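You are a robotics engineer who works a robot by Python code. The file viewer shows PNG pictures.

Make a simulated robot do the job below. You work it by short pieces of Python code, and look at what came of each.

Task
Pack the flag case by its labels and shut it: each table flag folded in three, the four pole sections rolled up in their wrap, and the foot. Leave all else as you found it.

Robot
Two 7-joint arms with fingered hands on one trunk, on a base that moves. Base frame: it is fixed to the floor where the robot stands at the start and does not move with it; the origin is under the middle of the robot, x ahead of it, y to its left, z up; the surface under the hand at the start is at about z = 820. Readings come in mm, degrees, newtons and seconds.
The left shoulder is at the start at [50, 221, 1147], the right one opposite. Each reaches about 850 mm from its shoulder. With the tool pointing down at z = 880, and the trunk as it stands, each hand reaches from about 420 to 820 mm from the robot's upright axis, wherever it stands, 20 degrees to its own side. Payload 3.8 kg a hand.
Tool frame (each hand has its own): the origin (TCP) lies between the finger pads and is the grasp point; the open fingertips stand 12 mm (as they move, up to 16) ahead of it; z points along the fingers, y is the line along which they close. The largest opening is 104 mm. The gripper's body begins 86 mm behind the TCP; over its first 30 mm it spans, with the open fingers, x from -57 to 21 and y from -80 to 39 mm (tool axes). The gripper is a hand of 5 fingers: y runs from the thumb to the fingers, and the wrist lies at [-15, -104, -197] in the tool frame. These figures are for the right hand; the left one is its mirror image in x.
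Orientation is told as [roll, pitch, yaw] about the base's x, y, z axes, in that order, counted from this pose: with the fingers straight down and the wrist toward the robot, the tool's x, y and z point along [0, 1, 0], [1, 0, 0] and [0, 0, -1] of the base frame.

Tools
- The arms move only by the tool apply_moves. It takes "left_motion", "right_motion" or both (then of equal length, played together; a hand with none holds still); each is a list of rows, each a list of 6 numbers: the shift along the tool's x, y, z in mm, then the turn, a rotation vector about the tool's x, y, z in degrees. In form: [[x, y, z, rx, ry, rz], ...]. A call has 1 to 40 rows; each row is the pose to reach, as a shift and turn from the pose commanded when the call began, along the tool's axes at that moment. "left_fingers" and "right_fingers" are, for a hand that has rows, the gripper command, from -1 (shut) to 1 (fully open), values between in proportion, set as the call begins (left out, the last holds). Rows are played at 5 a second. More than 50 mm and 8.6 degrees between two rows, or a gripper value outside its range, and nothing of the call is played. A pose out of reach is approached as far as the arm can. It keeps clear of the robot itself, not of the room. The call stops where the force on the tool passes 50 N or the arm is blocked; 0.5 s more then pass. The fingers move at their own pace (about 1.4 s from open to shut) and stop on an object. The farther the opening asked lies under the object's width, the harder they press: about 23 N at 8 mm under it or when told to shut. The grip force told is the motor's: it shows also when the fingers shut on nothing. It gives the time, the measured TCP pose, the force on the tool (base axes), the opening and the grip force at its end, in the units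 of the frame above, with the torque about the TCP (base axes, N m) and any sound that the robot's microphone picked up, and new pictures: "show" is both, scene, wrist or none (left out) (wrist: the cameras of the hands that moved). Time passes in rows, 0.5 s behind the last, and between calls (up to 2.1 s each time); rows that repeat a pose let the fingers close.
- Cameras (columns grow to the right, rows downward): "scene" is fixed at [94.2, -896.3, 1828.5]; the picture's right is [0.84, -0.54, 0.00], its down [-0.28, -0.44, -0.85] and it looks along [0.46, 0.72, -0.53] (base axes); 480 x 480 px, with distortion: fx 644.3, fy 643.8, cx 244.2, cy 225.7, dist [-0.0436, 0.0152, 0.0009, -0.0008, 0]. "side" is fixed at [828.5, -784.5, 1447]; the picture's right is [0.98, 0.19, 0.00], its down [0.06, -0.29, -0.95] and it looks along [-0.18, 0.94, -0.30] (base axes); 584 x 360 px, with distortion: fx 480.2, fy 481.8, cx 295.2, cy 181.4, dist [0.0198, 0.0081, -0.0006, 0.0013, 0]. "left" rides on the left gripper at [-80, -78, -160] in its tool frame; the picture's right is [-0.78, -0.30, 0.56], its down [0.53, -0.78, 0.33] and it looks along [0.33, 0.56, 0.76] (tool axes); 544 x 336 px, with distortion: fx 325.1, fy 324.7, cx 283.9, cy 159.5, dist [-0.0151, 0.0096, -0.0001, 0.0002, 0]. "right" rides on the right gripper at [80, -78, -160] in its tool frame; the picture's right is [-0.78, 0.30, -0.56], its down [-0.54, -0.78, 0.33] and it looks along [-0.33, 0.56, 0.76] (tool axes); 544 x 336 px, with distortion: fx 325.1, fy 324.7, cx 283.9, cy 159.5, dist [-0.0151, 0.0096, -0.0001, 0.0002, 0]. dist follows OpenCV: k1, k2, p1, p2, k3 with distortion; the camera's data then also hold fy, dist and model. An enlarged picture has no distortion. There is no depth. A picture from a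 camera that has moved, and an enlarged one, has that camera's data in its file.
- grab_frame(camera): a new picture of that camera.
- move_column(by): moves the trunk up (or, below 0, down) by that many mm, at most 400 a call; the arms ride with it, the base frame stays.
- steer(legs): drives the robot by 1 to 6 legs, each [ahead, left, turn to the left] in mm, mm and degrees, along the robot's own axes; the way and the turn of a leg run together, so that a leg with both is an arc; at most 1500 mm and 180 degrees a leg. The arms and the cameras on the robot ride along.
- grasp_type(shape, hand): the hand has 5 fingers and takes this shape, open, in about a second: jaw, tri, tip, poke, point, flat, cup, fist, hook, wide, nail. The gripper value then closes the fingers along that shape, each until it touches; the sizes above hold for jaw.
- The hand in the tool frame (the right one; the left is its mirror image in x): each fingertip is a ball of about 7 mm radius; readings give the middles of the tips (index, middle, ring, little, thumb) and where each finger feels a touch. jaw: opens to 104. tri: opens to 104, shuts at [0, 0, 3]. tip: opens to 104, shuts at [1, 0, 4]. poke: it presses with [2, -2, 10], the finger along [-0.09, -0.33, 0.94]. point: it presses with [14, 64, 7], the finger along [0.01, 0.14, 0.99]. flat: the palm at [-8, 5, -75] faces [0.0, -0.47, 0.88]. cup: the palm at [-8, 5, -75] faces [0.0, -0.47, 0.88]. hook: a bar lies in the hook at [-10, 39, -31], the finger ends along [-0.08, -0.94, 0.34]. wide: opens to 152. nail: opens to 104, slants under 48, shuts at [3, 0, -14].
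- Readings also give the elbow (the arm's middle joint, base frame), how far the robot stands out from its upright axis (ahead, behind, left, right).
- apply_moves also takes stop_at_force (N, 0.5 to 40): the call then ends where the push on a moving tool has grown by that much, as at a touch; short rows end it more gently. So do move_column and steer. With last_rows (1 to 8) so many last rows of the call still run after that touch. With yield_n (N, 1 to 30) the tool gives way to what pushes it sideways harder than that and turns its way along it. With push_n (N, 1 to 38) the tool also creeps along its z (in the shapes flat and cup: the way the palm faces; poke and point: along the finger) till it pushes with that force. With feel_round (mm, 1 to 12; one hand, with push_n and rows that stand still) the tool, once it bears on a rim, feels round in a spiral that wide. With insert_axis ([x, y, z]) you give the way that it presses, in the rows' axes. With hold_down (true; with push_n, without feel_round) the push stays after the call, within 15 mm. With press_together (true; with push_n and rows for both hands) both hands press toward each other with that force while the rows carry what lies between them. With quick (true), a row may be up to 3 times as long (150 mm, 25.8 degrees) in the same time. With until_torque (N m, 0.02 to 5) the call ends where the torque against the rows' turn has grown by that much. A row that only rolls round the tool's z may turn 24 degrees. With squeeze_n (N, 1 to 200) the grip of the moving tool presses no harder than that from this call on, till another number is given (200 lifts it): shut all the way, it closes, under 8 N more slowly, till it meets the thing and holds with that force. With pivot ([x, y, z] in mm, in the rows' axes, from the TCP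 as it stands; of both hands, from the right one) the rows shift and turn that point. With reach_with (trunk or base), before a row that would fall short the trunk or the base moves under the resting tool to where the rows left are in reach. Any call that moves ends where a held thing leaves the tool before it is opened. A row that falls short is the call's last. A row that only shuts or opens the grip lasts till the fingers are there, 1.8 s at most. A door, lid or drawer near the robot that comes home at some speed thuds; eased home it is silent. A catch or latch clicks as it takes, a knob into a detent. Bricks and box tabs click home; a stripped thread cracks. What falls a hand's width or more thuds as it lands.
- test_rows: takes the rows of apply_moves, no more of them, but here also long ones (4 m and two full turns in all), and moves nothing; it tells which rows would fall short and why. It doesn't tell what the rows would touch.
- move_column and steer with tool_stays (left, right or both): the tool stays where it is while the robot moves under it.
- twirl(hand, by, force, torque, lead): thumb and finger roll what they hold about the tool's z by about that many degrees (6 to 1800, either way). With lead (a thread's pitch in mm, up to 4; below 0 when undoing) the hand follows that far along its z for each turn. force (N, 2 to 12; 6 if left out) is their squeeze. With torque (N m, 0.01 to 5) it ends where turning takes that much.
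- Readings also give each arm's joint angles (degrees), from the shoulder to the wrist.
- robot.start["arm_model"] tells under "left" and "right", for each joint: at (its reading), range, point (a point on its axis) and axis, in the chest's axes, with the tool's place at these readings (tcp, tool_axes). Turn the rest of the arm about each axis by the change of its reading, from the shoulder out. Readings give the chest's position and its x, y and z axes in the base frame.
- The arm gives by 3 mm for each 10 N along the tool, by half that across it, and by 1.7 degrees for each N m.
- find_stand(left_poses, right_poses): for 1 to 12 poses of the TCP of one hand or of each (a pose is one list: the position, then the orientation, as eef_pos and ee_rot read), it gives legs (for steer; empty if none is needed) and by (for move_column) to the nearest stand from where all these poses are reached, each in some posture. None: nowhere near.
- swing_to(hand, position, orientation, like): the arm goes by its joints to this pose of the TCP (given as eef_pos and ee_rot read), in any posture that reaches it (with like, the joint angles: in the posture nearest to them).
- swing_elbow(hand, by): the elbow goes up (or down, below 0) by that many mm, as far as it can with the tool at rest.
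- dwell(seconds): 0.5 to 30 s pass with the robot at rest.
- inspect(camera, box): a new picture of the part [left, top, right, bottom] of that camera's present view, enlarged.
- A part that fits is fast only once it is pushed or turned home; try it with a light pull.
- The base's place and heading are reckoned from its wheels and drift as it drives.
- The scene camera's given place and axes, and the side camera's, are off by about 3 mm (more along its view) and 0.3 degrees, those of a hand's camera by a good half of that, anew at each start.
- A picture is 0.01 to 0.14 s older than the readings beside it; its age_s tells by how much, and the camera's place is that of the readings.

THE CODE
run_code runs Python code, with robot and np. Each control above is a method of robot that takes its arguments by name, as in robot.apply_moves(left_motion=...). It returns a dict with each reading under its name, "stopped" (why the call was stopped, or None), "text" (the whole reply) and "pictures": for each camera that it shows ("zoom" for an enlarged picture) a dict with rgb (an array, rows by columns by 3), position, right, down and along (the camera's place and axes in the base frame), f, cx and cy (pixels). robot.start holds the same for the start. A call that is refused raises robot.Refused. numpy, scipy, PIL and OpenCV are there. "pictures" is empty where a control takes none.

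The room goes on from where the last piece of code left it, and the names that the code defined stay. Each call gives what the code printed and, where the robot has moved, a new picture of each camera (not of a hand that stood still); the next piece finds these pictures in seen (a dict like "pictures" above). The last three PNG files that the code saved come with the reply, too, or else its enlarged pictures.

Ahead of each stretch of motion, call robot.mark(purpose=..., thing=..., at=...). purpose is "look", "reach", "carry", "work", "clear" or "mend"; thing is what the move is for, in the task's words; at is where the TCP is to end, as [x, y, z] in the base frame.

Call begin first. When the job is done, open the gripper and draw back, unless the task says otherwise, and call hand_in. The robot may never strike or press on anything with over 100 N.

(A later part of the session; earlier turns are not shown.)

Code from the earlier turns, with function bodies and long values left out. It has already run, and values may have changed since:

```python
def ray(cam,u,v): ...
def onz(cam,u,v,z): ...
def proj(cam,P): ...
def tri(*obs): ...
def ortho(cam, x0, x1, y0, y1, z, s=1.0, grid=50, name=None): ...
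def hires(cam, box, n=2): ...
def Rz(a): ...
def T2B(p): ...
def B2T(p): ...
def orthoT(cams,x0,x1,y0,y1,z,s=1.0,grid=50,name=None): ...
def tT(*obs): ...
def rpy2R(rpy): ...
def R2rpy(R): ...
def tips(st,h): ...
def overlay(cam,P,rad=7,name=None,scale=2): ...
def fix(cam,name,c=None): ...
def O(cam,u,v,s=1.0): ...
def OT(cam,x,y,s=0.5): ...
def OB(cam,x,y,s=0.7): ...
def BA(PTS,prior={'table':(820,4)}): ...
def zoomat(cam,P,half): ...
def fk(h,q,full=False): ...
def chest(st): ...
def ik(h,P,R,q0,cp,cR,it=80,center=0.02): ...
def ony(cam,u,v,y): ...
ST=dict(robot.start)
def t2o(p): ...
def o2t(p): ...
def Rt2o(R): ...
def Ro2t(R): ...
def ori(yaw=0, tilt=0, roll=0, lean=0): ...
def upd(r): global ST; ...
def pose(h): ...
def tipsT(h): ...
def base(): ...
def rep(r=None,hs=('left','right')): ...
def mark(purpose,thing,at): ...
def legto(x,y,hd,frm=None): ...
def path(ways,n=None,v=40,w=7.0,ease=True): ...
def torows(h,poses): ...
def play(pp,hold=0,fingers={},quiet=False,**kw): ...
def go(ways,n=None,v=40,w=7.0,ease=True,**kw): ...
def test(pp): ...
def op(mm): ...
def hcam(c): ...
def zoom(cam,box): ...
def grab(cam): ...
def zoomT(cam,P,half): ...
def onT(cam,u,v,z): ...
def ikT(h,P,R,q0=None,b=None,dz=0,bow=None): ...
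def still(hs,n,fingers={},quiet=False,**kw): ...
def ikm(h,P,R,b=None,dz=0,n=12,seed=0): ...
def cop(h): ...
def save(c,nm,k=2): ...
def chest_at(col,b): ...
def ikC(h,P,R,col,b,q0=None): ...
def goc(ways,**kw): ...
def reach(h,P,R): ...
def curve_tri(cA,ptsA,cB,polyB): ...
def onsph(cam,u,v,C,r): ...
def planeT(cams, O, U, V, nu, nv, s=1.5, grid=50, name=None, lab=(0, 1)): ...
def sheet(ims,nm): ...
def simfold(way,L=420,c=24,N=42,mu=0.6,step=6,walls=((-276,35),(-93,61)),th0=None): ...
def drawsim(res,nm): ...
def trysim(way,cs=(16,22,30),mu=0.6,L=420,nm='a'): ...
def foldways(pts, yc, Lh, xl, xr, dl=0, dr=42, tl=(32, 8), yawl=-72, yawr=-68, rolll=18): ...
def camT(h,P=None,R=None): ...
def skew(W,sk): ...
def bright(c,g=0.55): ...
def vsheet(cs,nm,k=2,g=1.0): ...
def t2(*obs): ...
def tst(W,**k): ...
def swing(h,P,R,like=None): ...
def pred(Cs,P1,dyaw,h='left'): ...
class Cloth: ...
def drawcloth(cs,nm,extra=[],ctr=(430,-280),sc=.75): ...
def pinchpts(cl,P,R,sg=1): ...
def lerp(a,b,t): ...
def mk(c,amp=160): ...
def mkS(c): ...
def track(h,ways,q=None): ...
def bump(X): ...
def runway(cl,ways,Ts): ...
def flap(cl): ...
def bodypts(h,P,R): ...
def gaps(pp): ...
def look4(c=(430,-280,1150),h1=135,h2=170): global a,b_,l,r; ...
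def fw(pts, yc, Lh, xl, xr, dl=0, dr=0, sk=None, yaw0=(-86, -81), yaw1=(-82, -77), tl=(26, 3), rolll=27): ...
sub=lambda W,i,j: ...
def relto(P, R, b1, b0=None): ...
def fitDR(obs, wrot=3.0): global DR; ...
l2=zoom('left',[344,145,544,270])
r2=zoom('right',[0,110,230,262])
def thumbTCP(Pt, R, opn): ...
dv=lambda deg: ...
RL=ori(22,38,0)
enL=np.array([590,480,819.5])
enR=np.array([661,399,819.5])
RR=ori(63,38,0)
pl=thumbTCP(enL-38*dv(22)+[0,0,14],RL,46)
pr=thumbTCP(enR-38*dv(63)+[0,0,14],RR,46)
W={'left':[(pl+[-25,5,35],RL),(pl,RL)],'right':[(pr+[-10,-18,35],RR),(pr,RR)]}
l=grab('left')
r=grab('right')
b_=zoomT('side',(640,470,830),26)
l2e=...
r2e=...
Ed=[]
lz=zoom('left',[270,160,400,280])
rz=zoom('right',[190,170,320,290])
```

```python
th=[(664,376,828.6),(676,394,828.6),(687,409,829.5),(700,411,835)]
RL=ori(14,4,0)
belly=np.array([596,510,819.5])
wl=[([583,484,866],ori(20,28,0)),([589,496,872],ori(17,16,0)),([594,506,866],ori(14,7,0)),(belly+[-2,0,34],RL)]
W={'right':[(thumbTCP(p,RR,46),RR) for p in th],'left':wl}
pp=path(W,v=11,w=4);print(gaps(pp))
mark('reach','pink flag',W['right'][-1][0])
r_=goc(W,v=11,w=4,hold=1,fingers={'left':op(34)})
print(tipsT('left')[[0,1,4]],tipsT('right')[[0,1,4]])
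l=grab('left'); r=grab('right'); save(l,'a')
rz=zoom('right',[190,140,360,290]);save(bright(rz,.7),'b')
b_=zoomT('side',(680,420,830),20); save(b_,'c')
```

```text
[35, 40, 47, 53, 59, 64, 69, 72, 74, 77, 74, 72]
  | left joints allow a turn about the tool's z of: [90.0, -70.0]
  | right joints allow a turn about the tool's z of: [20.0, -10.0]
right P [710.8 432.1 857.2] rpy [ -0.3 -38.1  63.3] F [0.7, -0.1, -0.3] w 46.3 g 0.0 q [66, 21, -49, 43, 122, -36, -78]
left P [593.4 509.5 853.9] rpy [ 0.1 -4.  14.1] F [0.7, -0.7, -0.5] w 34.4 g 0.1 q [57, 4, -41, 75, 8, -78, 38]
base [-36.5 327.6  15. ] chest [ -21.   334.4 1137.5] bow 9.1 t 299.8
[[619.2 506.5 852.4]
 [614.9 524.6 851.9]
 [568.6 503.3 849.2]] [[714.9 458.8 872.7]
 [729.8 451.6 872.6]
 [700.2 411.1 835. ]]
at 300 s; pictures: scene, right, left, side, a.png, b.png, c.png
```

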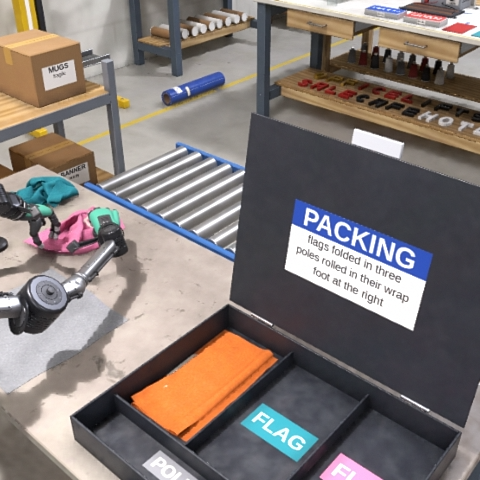

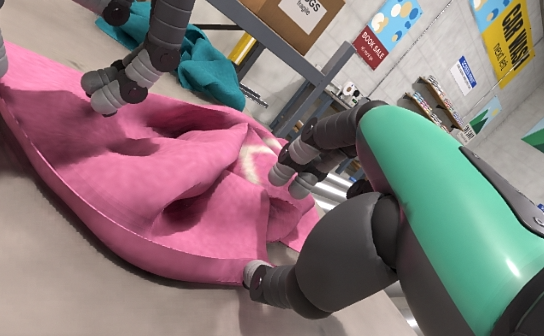

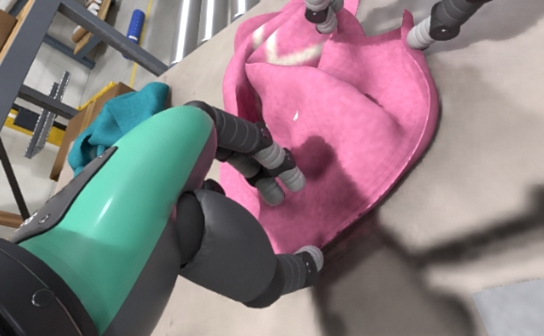

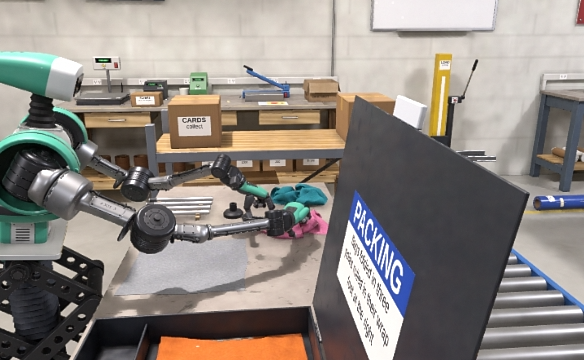

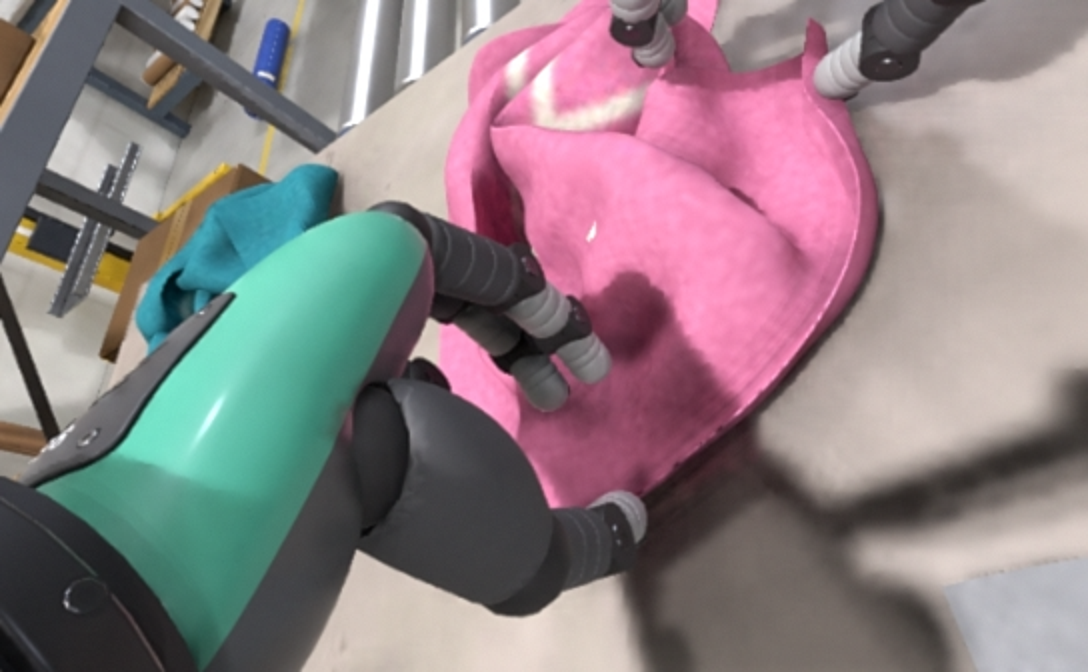

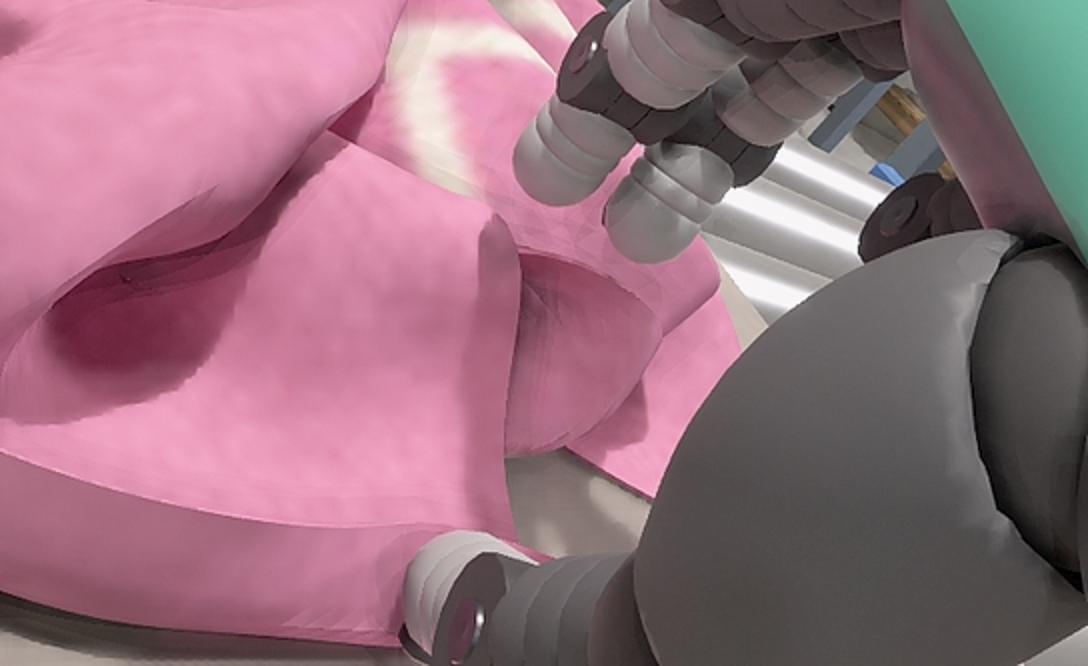

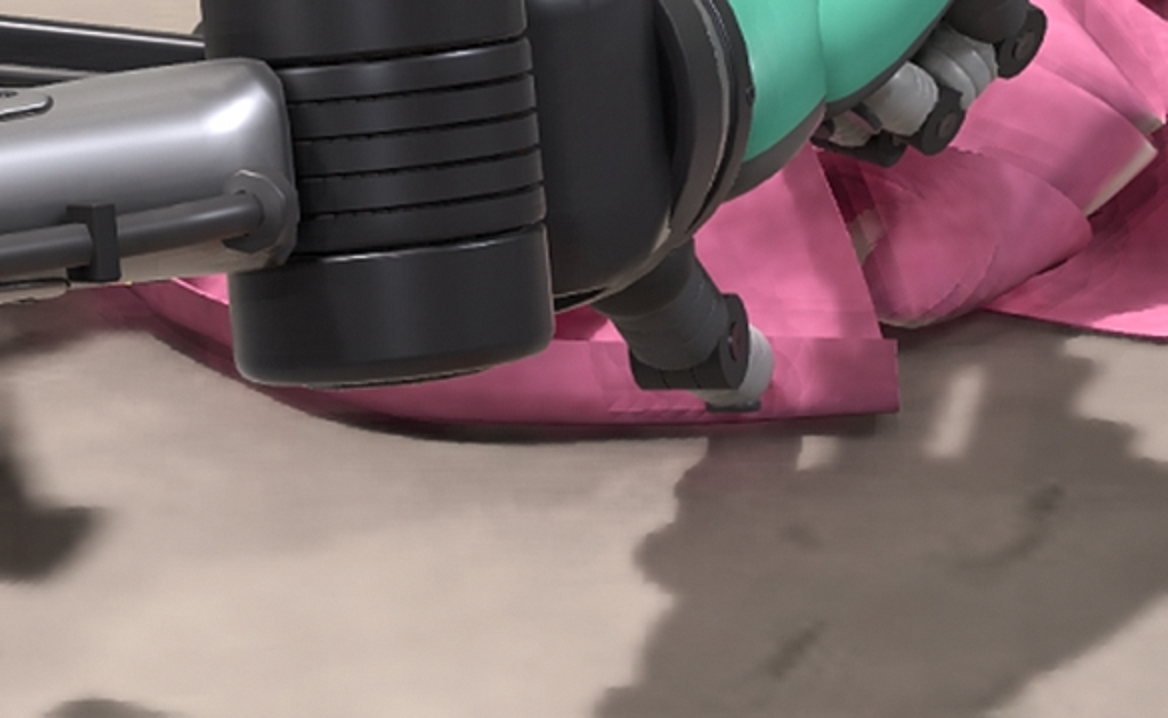

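```python
lz=zoom('left',[370,0,470,62]);save(bright(lz,.8),'a')
lz2=zoom('left',[260,140,440,280]);save(bright(lz2,.7),'b')
print('top corner',t2((b_,897,340),(l,810,20)))
for o in curve_tri(l,[(812,95),(835,130),(855,175),(858,220),(843,270),(800,345)],rz,[(-300,330),(0,455),(120,495),(250,520),(330,527),(440,524),(520,540)]): print(o)
for o in curve_tri(l,[(843,270),(800,345),(760,395),(700,447),(650,490)],r,[(0,235),(40,300),(100,375),(160,425),(220,460),(300,487),(400,510),(490,520)]): print(o)
```

```text
top corner (array([730.6, 413.3, 835. ]), [1.2, 1.2])
(array([701., 421., 829.]), 0.1)
(array([682., 418., 830.]), 0.0)
(array([660., 417., 832.]), 0.1)
(array([645., 421., 832.]), 0.1)
(array([633., 430., 828.]), 0.1)
(array([621., 450., 816.]), 0.9)
(array([634., 430., 826.]), 0.0)
(array([619., 450., 817.]), 0.0)
(array([608., 466., 814.]), 0.1)
(array([598., 491., 809.]), 0.1)
(array([588., 511., 810.]), 0.0)
at 300 s; pictures: a.png, b.png
```

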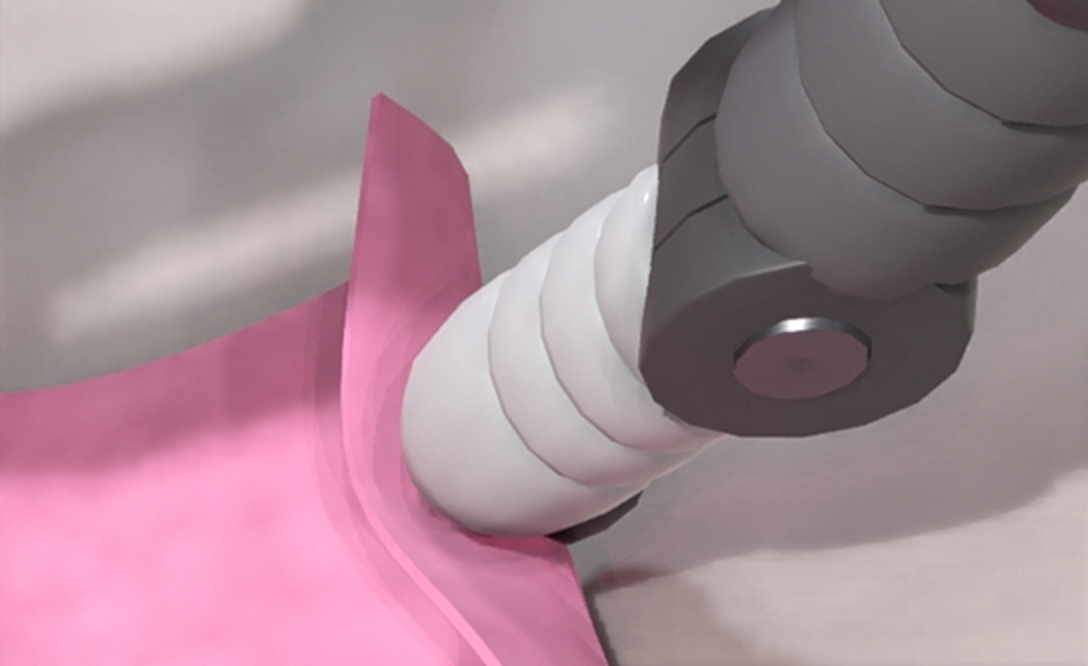

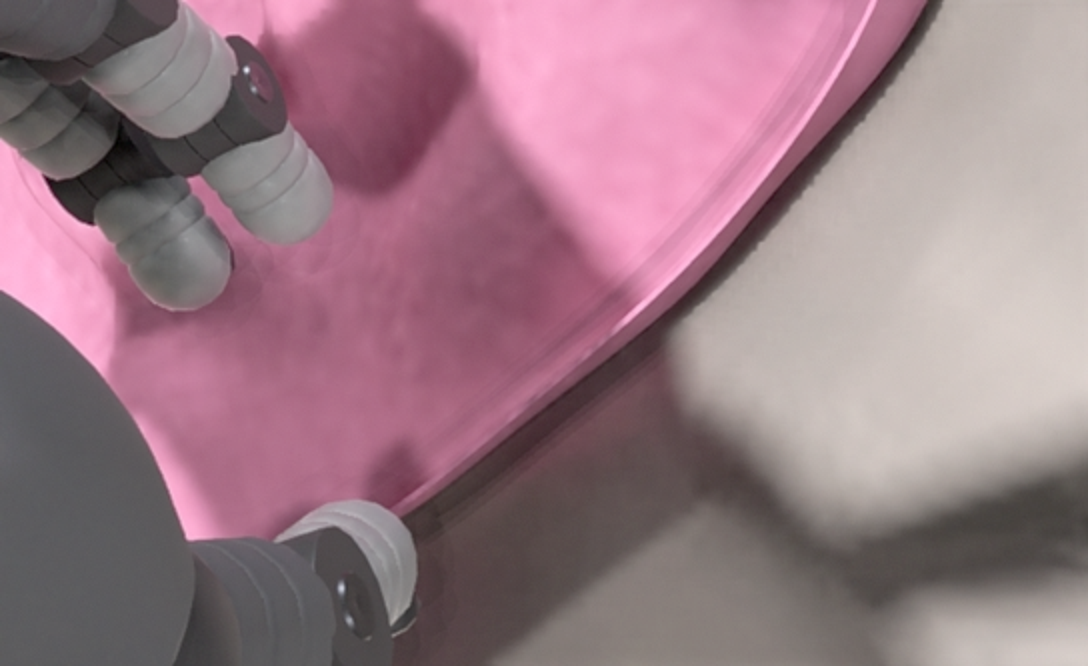

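```python
RR1=ori(72,-1,0);RL1=ori(14,-1,0)
tp=lambda p,R,o:thumbTCP(p,R,o)
wr_=[(tp((700,404,835),ori(66,28,0),38),ori(66,28,0)),(tp((701,398,838),ori(69,13,0),28),ori(69,13,0)),(tp((701,396,838),RR1,26),RR1)]
pl=np.array([578,506,0])+10.5*dv(14)+[0,0,845]
wl=[(pose('left')[0]*(1-u)+pl*u,ori(14,4-5*u,0)) for u in (.33,.66,1)]
r_=goc({'right':wr_,'left':wl},v=10,w=5,hold=2,fingers={'right':op(26),'left':op(26)})
print(tipsT('left')[[0,1,4]],tipsT('right')[[0,1,4]])
l=grab('left'); r=grab('right'); vsheet([l,r],'a',g=.8)
rz=zoom('right',[190,150,360,290]);save(bright(rz,.7),'b')
b_=zoomT('side',(690,420,830),16); save(b_,'c')
```

```text
NOT PLAYED: right hand would fall short: row 8, 9, 10, 11 (row 8: the arm is stretched; short by 2.0 mm and 6.0 degrees; the last pose is in reach with the trunk moved by -200.0 mm; with reach_with the robot looks for a place from which the rows are in reach)
[[619.2 506.5 852.4]
 [614.9 524.6 851.9]
 [568.6 503.3 849.2]] [[714.9 458.8 872.7]
 [729.8 451.6 872.6]
 [700.2 411.1 835. ]]
at 300 s; pictures: scene, side, a.png, b.png, c.png
```

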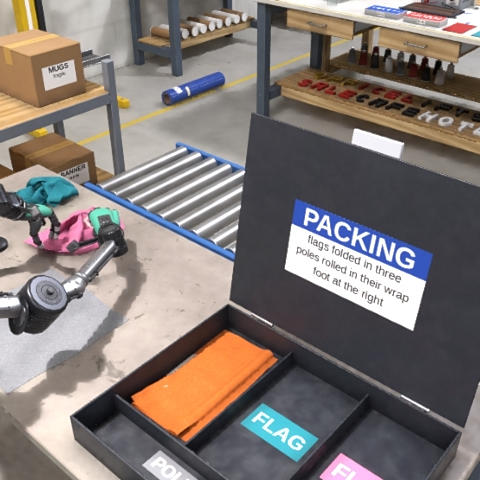

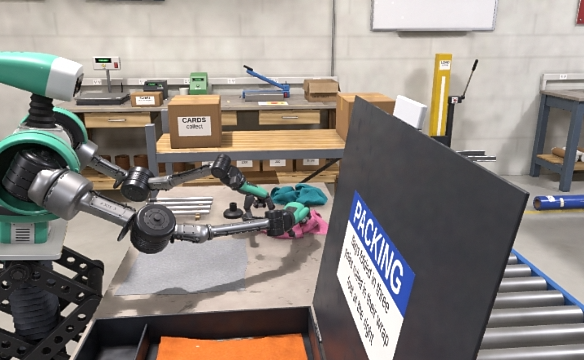

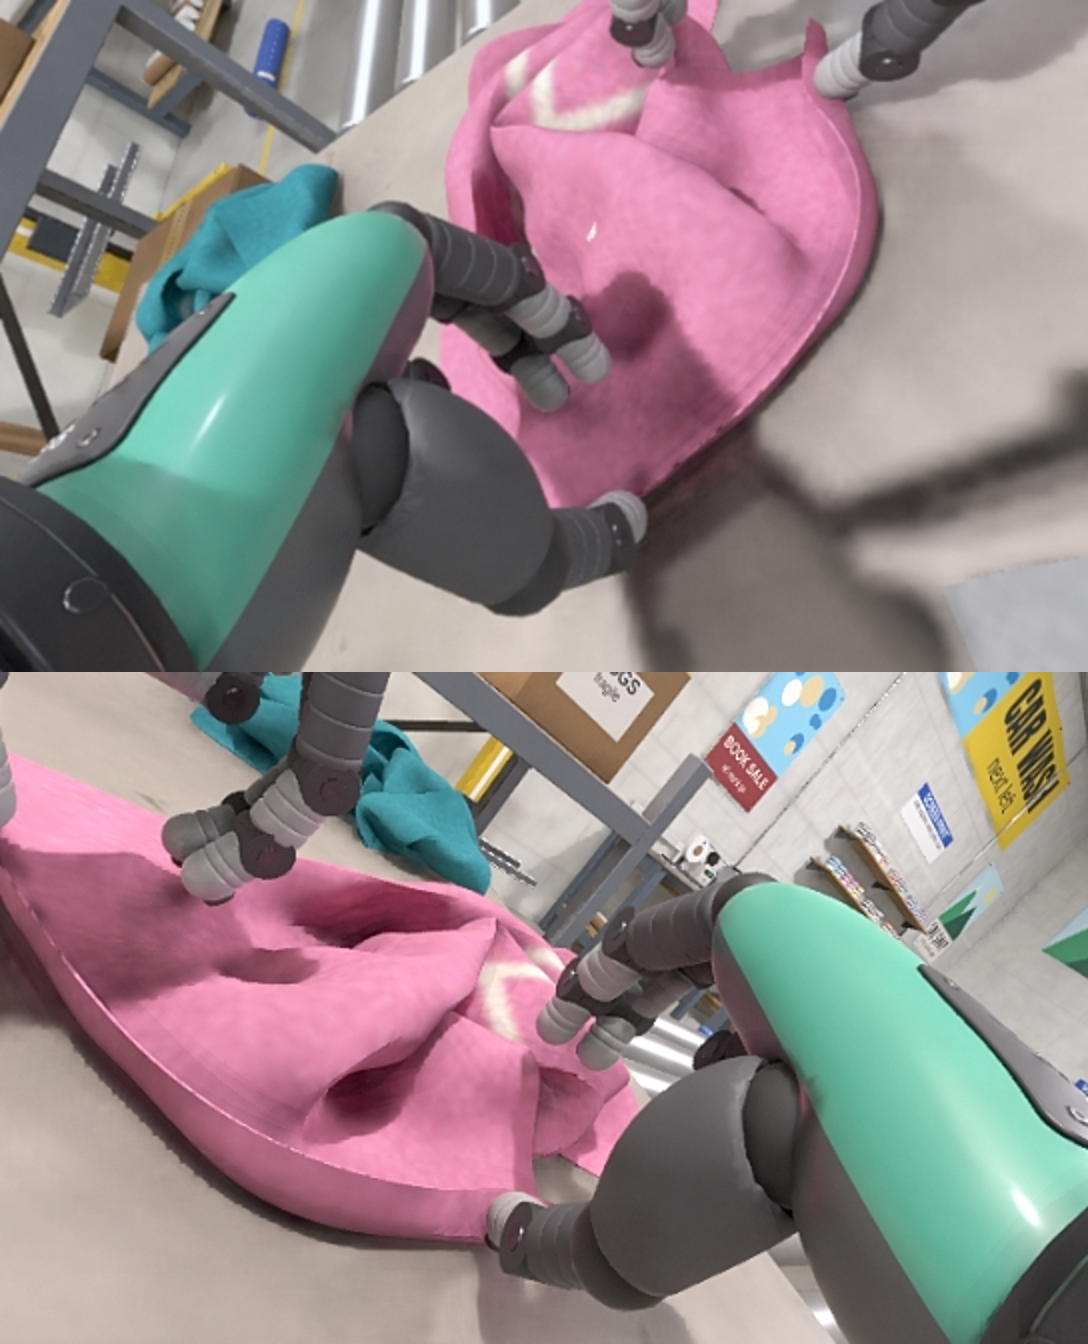

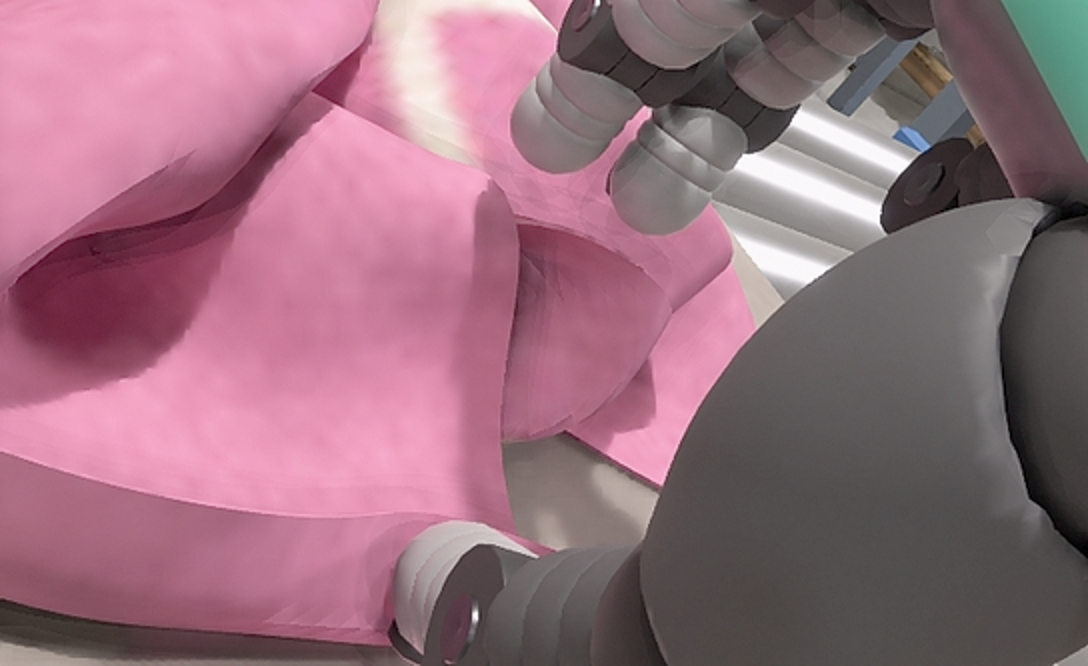

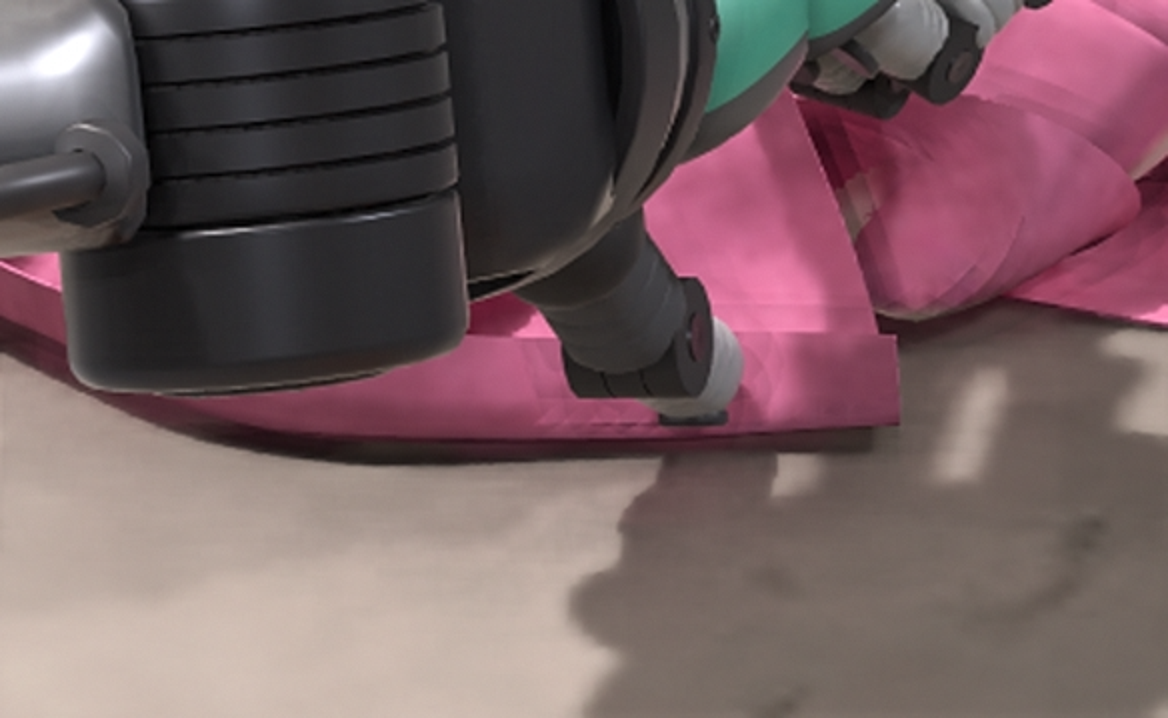

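```python
print('foot end',t2((b_,900,425),(lz,468,175)),'top end',t2((b_,895,335),(lz,380,95)))
for yaw,rl in ((74,-14),(74,-20),(80,-20),(80,-25),(68,-12)):
    R=ori(yaw,5,rl);P=thumbTCP((706,400,830),R,16)
    W={'right':[(thumbTCP((702,404,835),ori(68,22,rl/2),30),ori(68,22,rl/2)),(P,R)]}
    print(yaw,rl,reach('right',P,R),tst(W,v=10,w=5)[:90])
```

```text
foot end (array([731.5, 409.9, 823.9]), [0.1, 0.1]) top end (array([730.6, 413. , 835.5]), [0.7, 0.7])
74 -14 609 every row is in reach
74 -20 593 every row is in reach
80 -20 599 every row is in reach
80 -25 586 every row is in reach
68 -12 607 every row is in reach
at 300 s; pictures: scene, side
```

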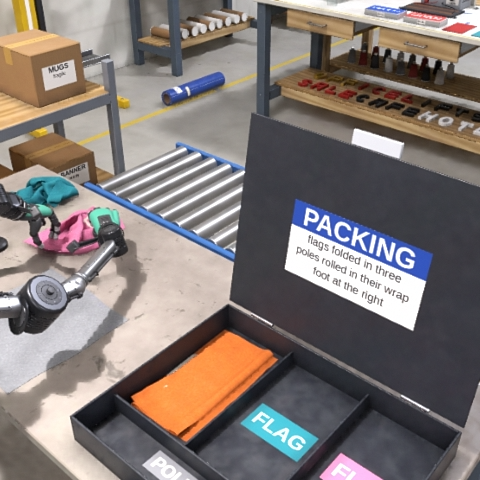

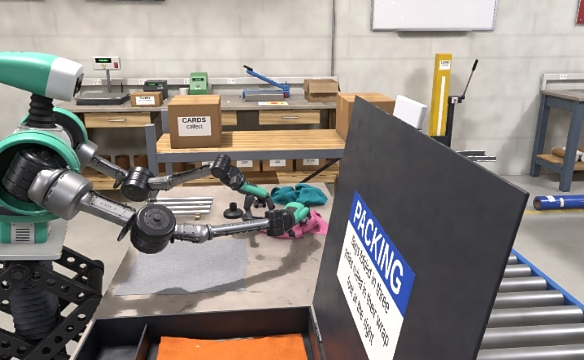

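```python
RR1=ori(74,5,-16);RL1=ori(12,3,0)
wr_=[(tp((700,408,835),ori(65,33,-3),24),ori(65,33,-3)),(tp((704,408,834),ori(70,19,-10),24),ori(70,19,-10)),(tp((708,407,832.5),RR1,24),RR1)]
pl=tp(np.array([577,510,834.])-9*dv(12),RL1,24)
wl=[(pose('left')[0]*(1-u)+pl*u,ori(14-2*u,4-u,0)) for u in (.15,.55,1)]
r_=goc({'right':wr_,'left':wl},v=12,w=6,ease=False,hold=2,fingers={'right':op(24),'left':op(24)})
print(tipsT('left')[[0,1,4]],tipsT('right')[[0,1,4]])
l=grab('left'); r=grab('right'); vsheet([l,r],'a',g=.8)
rz=zoom('right',[190,170,360,290]);save(bright(rz,.7),'b')
b_=zoomT('side',(700,420,830),14); save(b_,'c')
```

```text
| left_mean force: [-0.06, -0.15, -0.23]
  | right_mean force: [0.03, -0.19, -0.06]
  | left joints allow a turn about the tool's z of: [90.0, -70.0]
  | right joints allow a turn about the tool's z of: [10.0, 0.0]
right P [713.6 425.5 834.4] rpy [-16.1  -5.   73.8] F [-0.5, 0.3, 0.4] w 24.3 g 0.1 q [85, 14, -78, 35, 97, -42, -54]
left P [586.9 513.6 836.6] rpy [ 0.1 -2.8 11.9] F [0.2, 0.2, 1.0] w 24.3 g 0.0 q [56, 6, -41, 76, 10, -76, 36]
base [-36.5 327.6  15. ] chest [ -21.   334.6 1137.4] bow 9.1 t 302.0
[[607.5 508.6 833.6]
 [604.1 526.4 833.5]
 [567.2 509.5 832.3]] [[711.8 444.8 829.8]
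 [728.1 440.9 834.6]
 [709.4 406.3 830. ]]
at 302 s; pictures: scene, right, left, side, a.png, b.png, c.png
```

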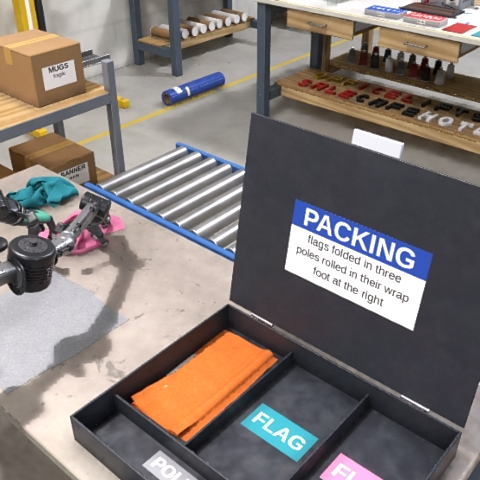

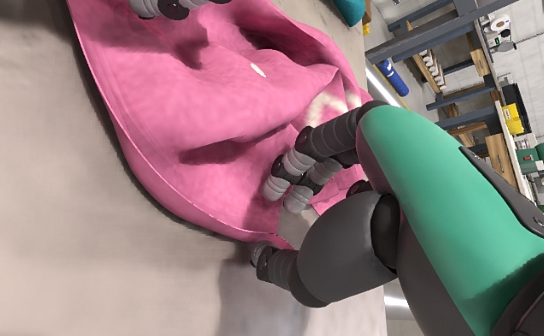

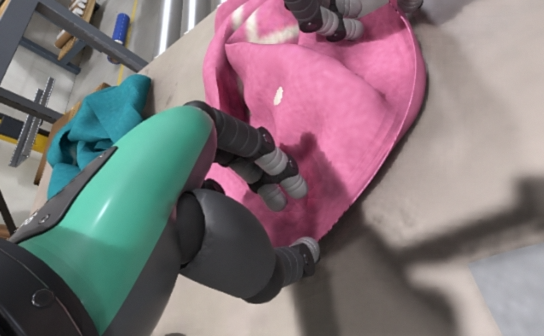

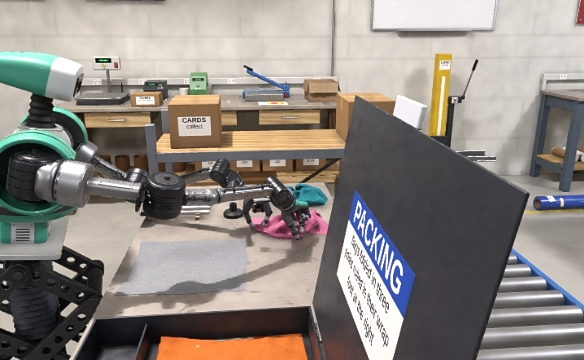

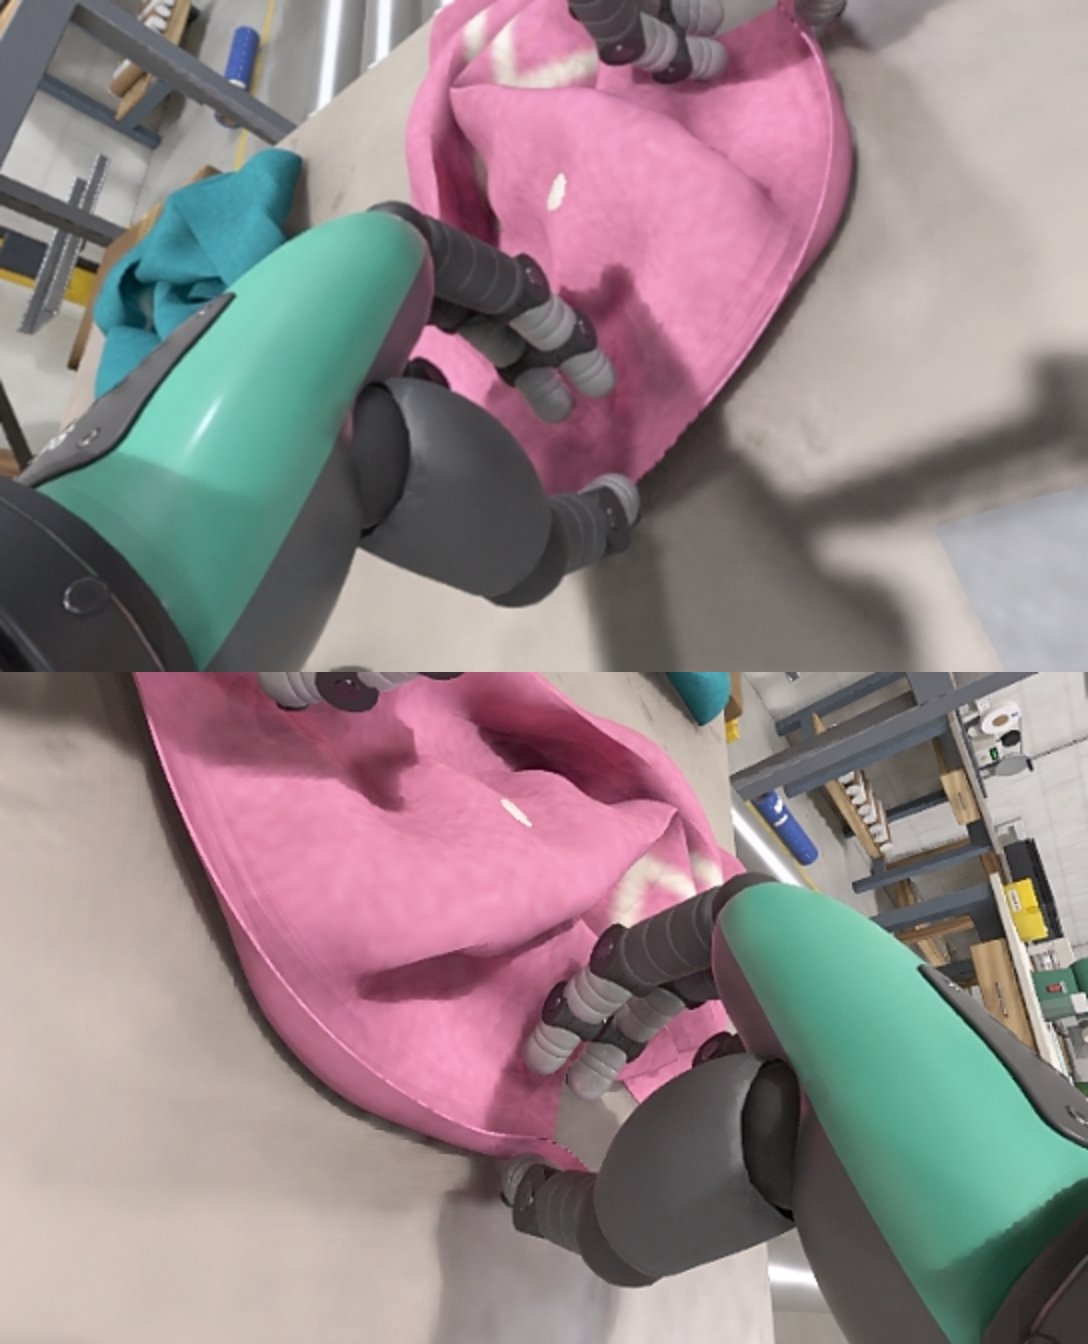

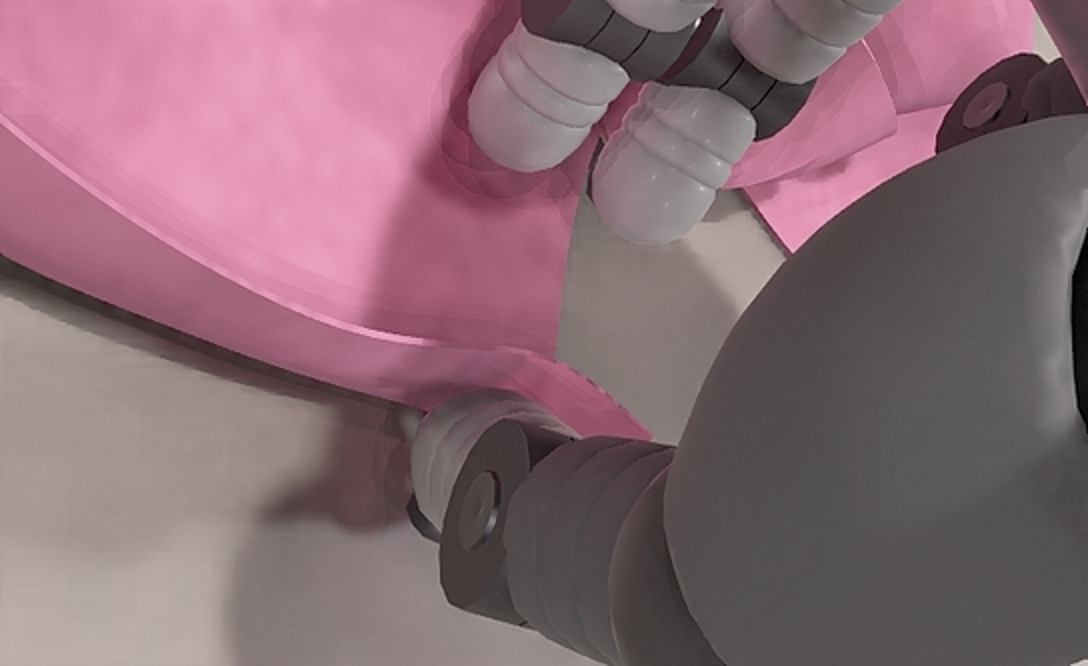

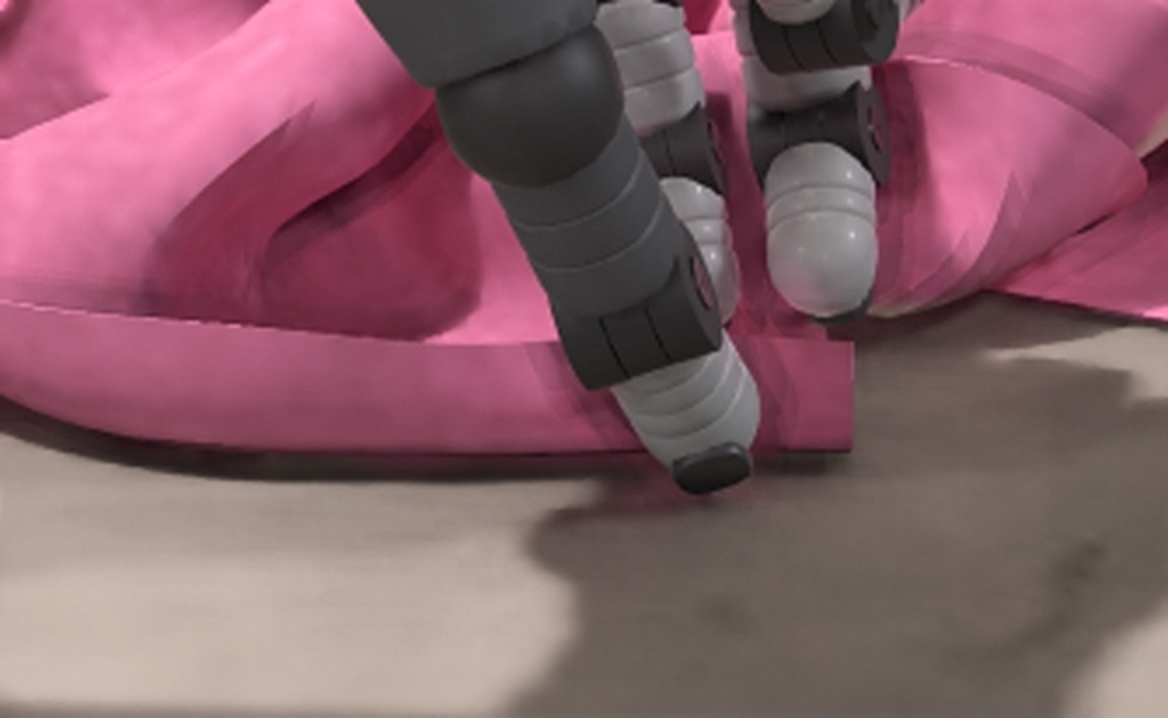

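```python
Pl,Rl=pose('left');Pr,Rr=pose('right')
r_=play({'left':[(Pl+[0,0,-3.5],Rl)],'right':[(Pr+[-3.5,0.5,-0.3],Rr)]},hold=1,quiet=True)
Pl,Rl=pose('left');Pr,Rr=pose('right');print(tipsT('left')[[0,1,4]],tipsT('right')[[0,1,4]],ST['left_ft_force'],ST['right_ft_force'])
dR=-11*dv(74)+[0,0,-0.5]
r_=play({'left':[(Pl,Rl),(Pl,Rl)],'right':[(Pr+dR*.65,Rr),(Pr+dR,Rr)]},hold=5,fingers={'left':-1,'right':-1},squeeze_n=12)
print(ST['left_fingertips'],ST['right_fingertips'])
Pl,Rl=pose('left');Pr,Rr=pose('right')
r_=goc({'left':[(Pl+[0,0,15]+3*dv(12),Rl)],'right':[(Pr+[0,0,15]+3*dv(90),Rr)]},n=3,hold=1,quiet=True)
lz=zoom('left',[240,150,410,290]);save(bright(lz,.7),'a')
rz=zoom('right',[190,170,360,290]);save(bright(rz,.7),'b')
b_=zoomT('side',(650,450,830),24); save(b_,'c')
```

```text
[[607.9 508.3 830.5]
 [604.6 526.1 830.4]
 [567.7 509.3 829.2]] [[707.9 444.8 829.6]
 [724.2 440.9 834.4]
 [705.5 406.3 829.8]] [-0.3, -0.6, 0.1] [1.2, -0.4, -0.5]
  | left_mean force: [-0.01, -0.34, 0.71]
  | right_mean force: [-0.19, 0.08, 1.5]
  | left joints allow a turn about the tool's z of: [90.0, -70.0]
  | right joints allow a turn about the tool's z of: [10.0, -10.0]
left P [587.5 513.  832.4] rpy [ 0.1 -2.8 11.9] F [-0.4, -1.3, -0.5] w 0.0 g 11.9 q [55, 6, -41, 76, 10, -76, 36]
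right P [707.5 415.2 834.1] rpy [-16.1  -5.1  73.8] F [-0.8, -0.4, 0.2] w 0.1 g 12.1 q [84, 19, -79, 42, 95, -42, -50]
base [-36.5 327.6  15. ] chest [ -21.1  334.4 1137.4] bow 9.1 t 304.4
[[-8.8, 2.1, 4.2], [7.6, 1.0, 3.6], [25.1, -7.4, -59.2], [35.8, -8.0, -64.9], [0.1, -3.8, 3.3]] [[9.3, 0.8, 4.5], [-9.1, 2.8, 5.4], [-25.0, -7.1, -55.2], [-35.4, -7.9, -63.4], [-0.9, -4.4, 4.5]]
at 307 s; pictures: scene, right, left, side, a.png, b.png, c.png
```

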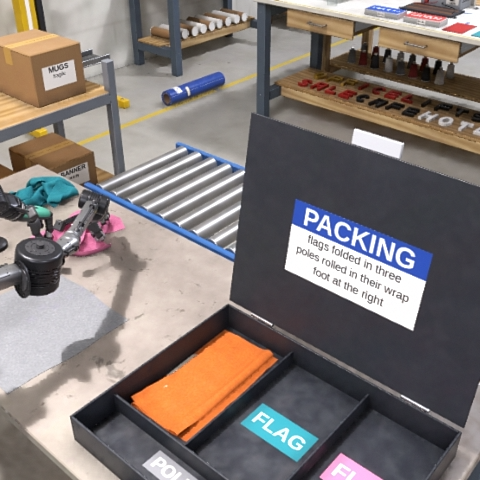

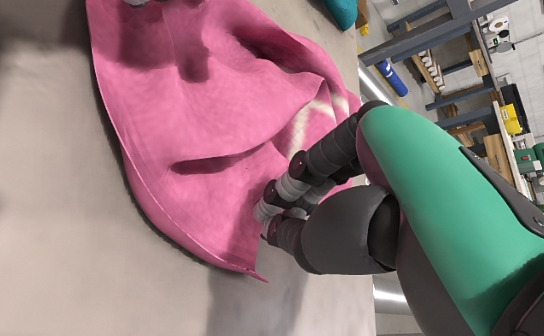

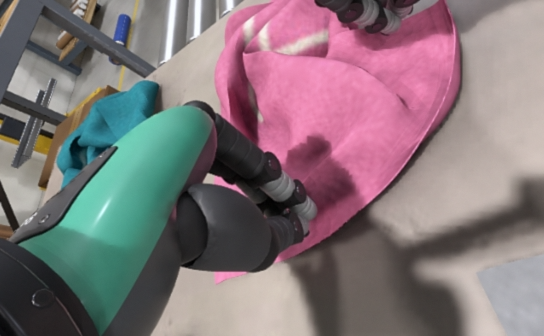

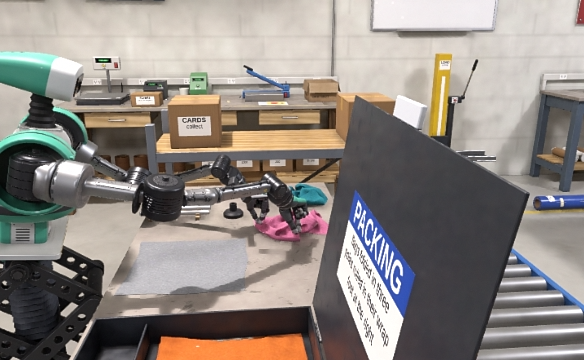

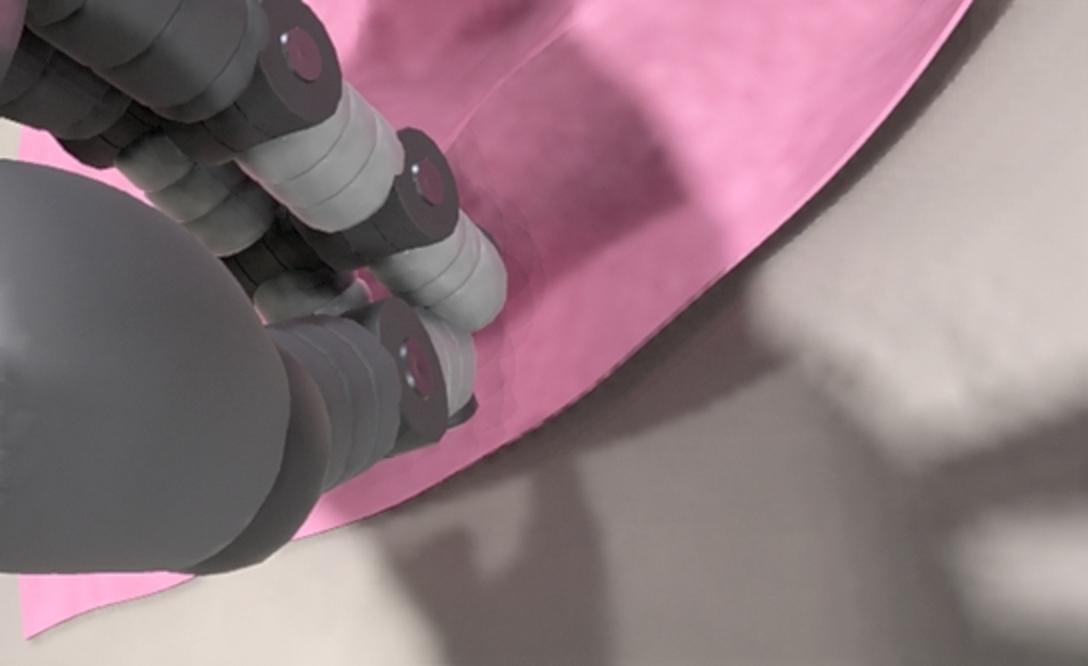

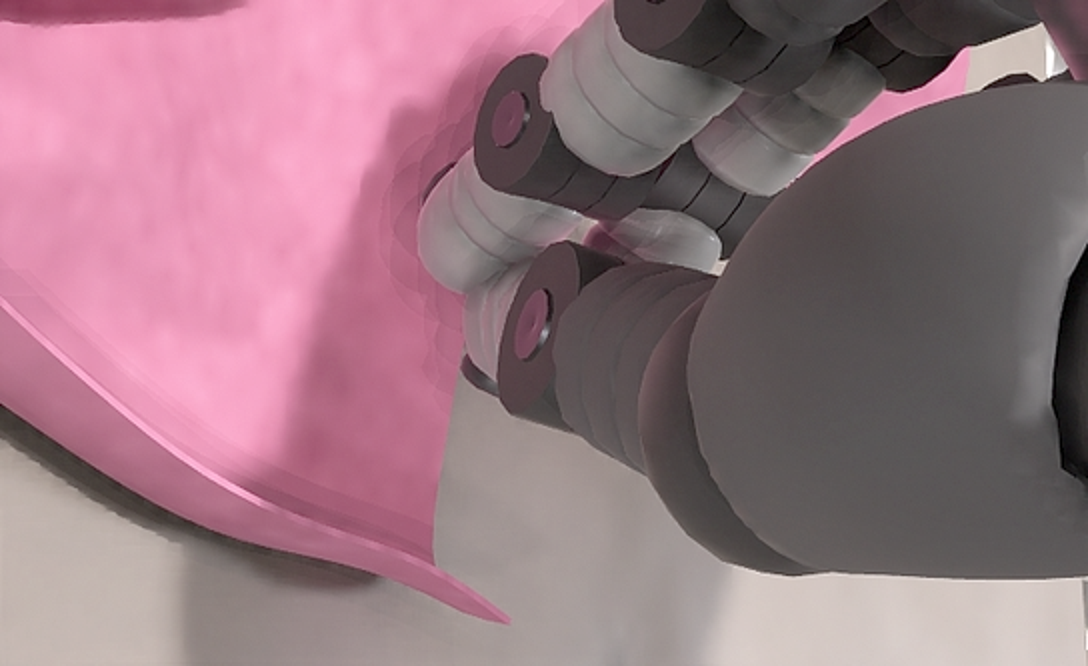

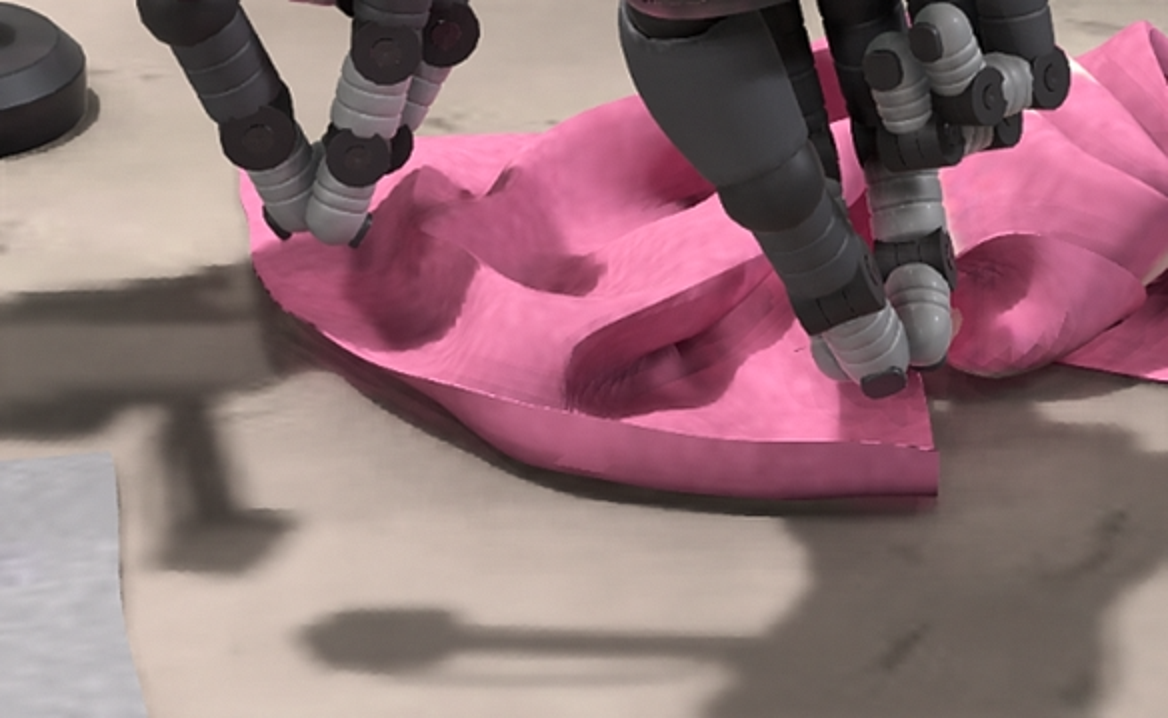

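```python
import inspect as _ins
rep()
look4((680,520,830),70,110)
```

```text
left P [589.9 513.6 849.6] rpy [ 0.1 -2.8 11.9] F [-0.1, 0.0, -0.2] w 0.0 g 12.3 q [57, 5, -40, 76, 10, -78, 36]
right P [705.9 417.3 849.4] rpy [-16.1  -5.1  73.7] F [0.0, -0.3, 0.9] w 0.1 g 11.9 q [85, 20, -79, 44, 94, -43, -49]
base [-36.5 327.6  15. ] chest [ -20.9  334.5 1137.4] bow 9.1 t 305.8
at 310 s; pictures: a.png, b.png, c.png
```

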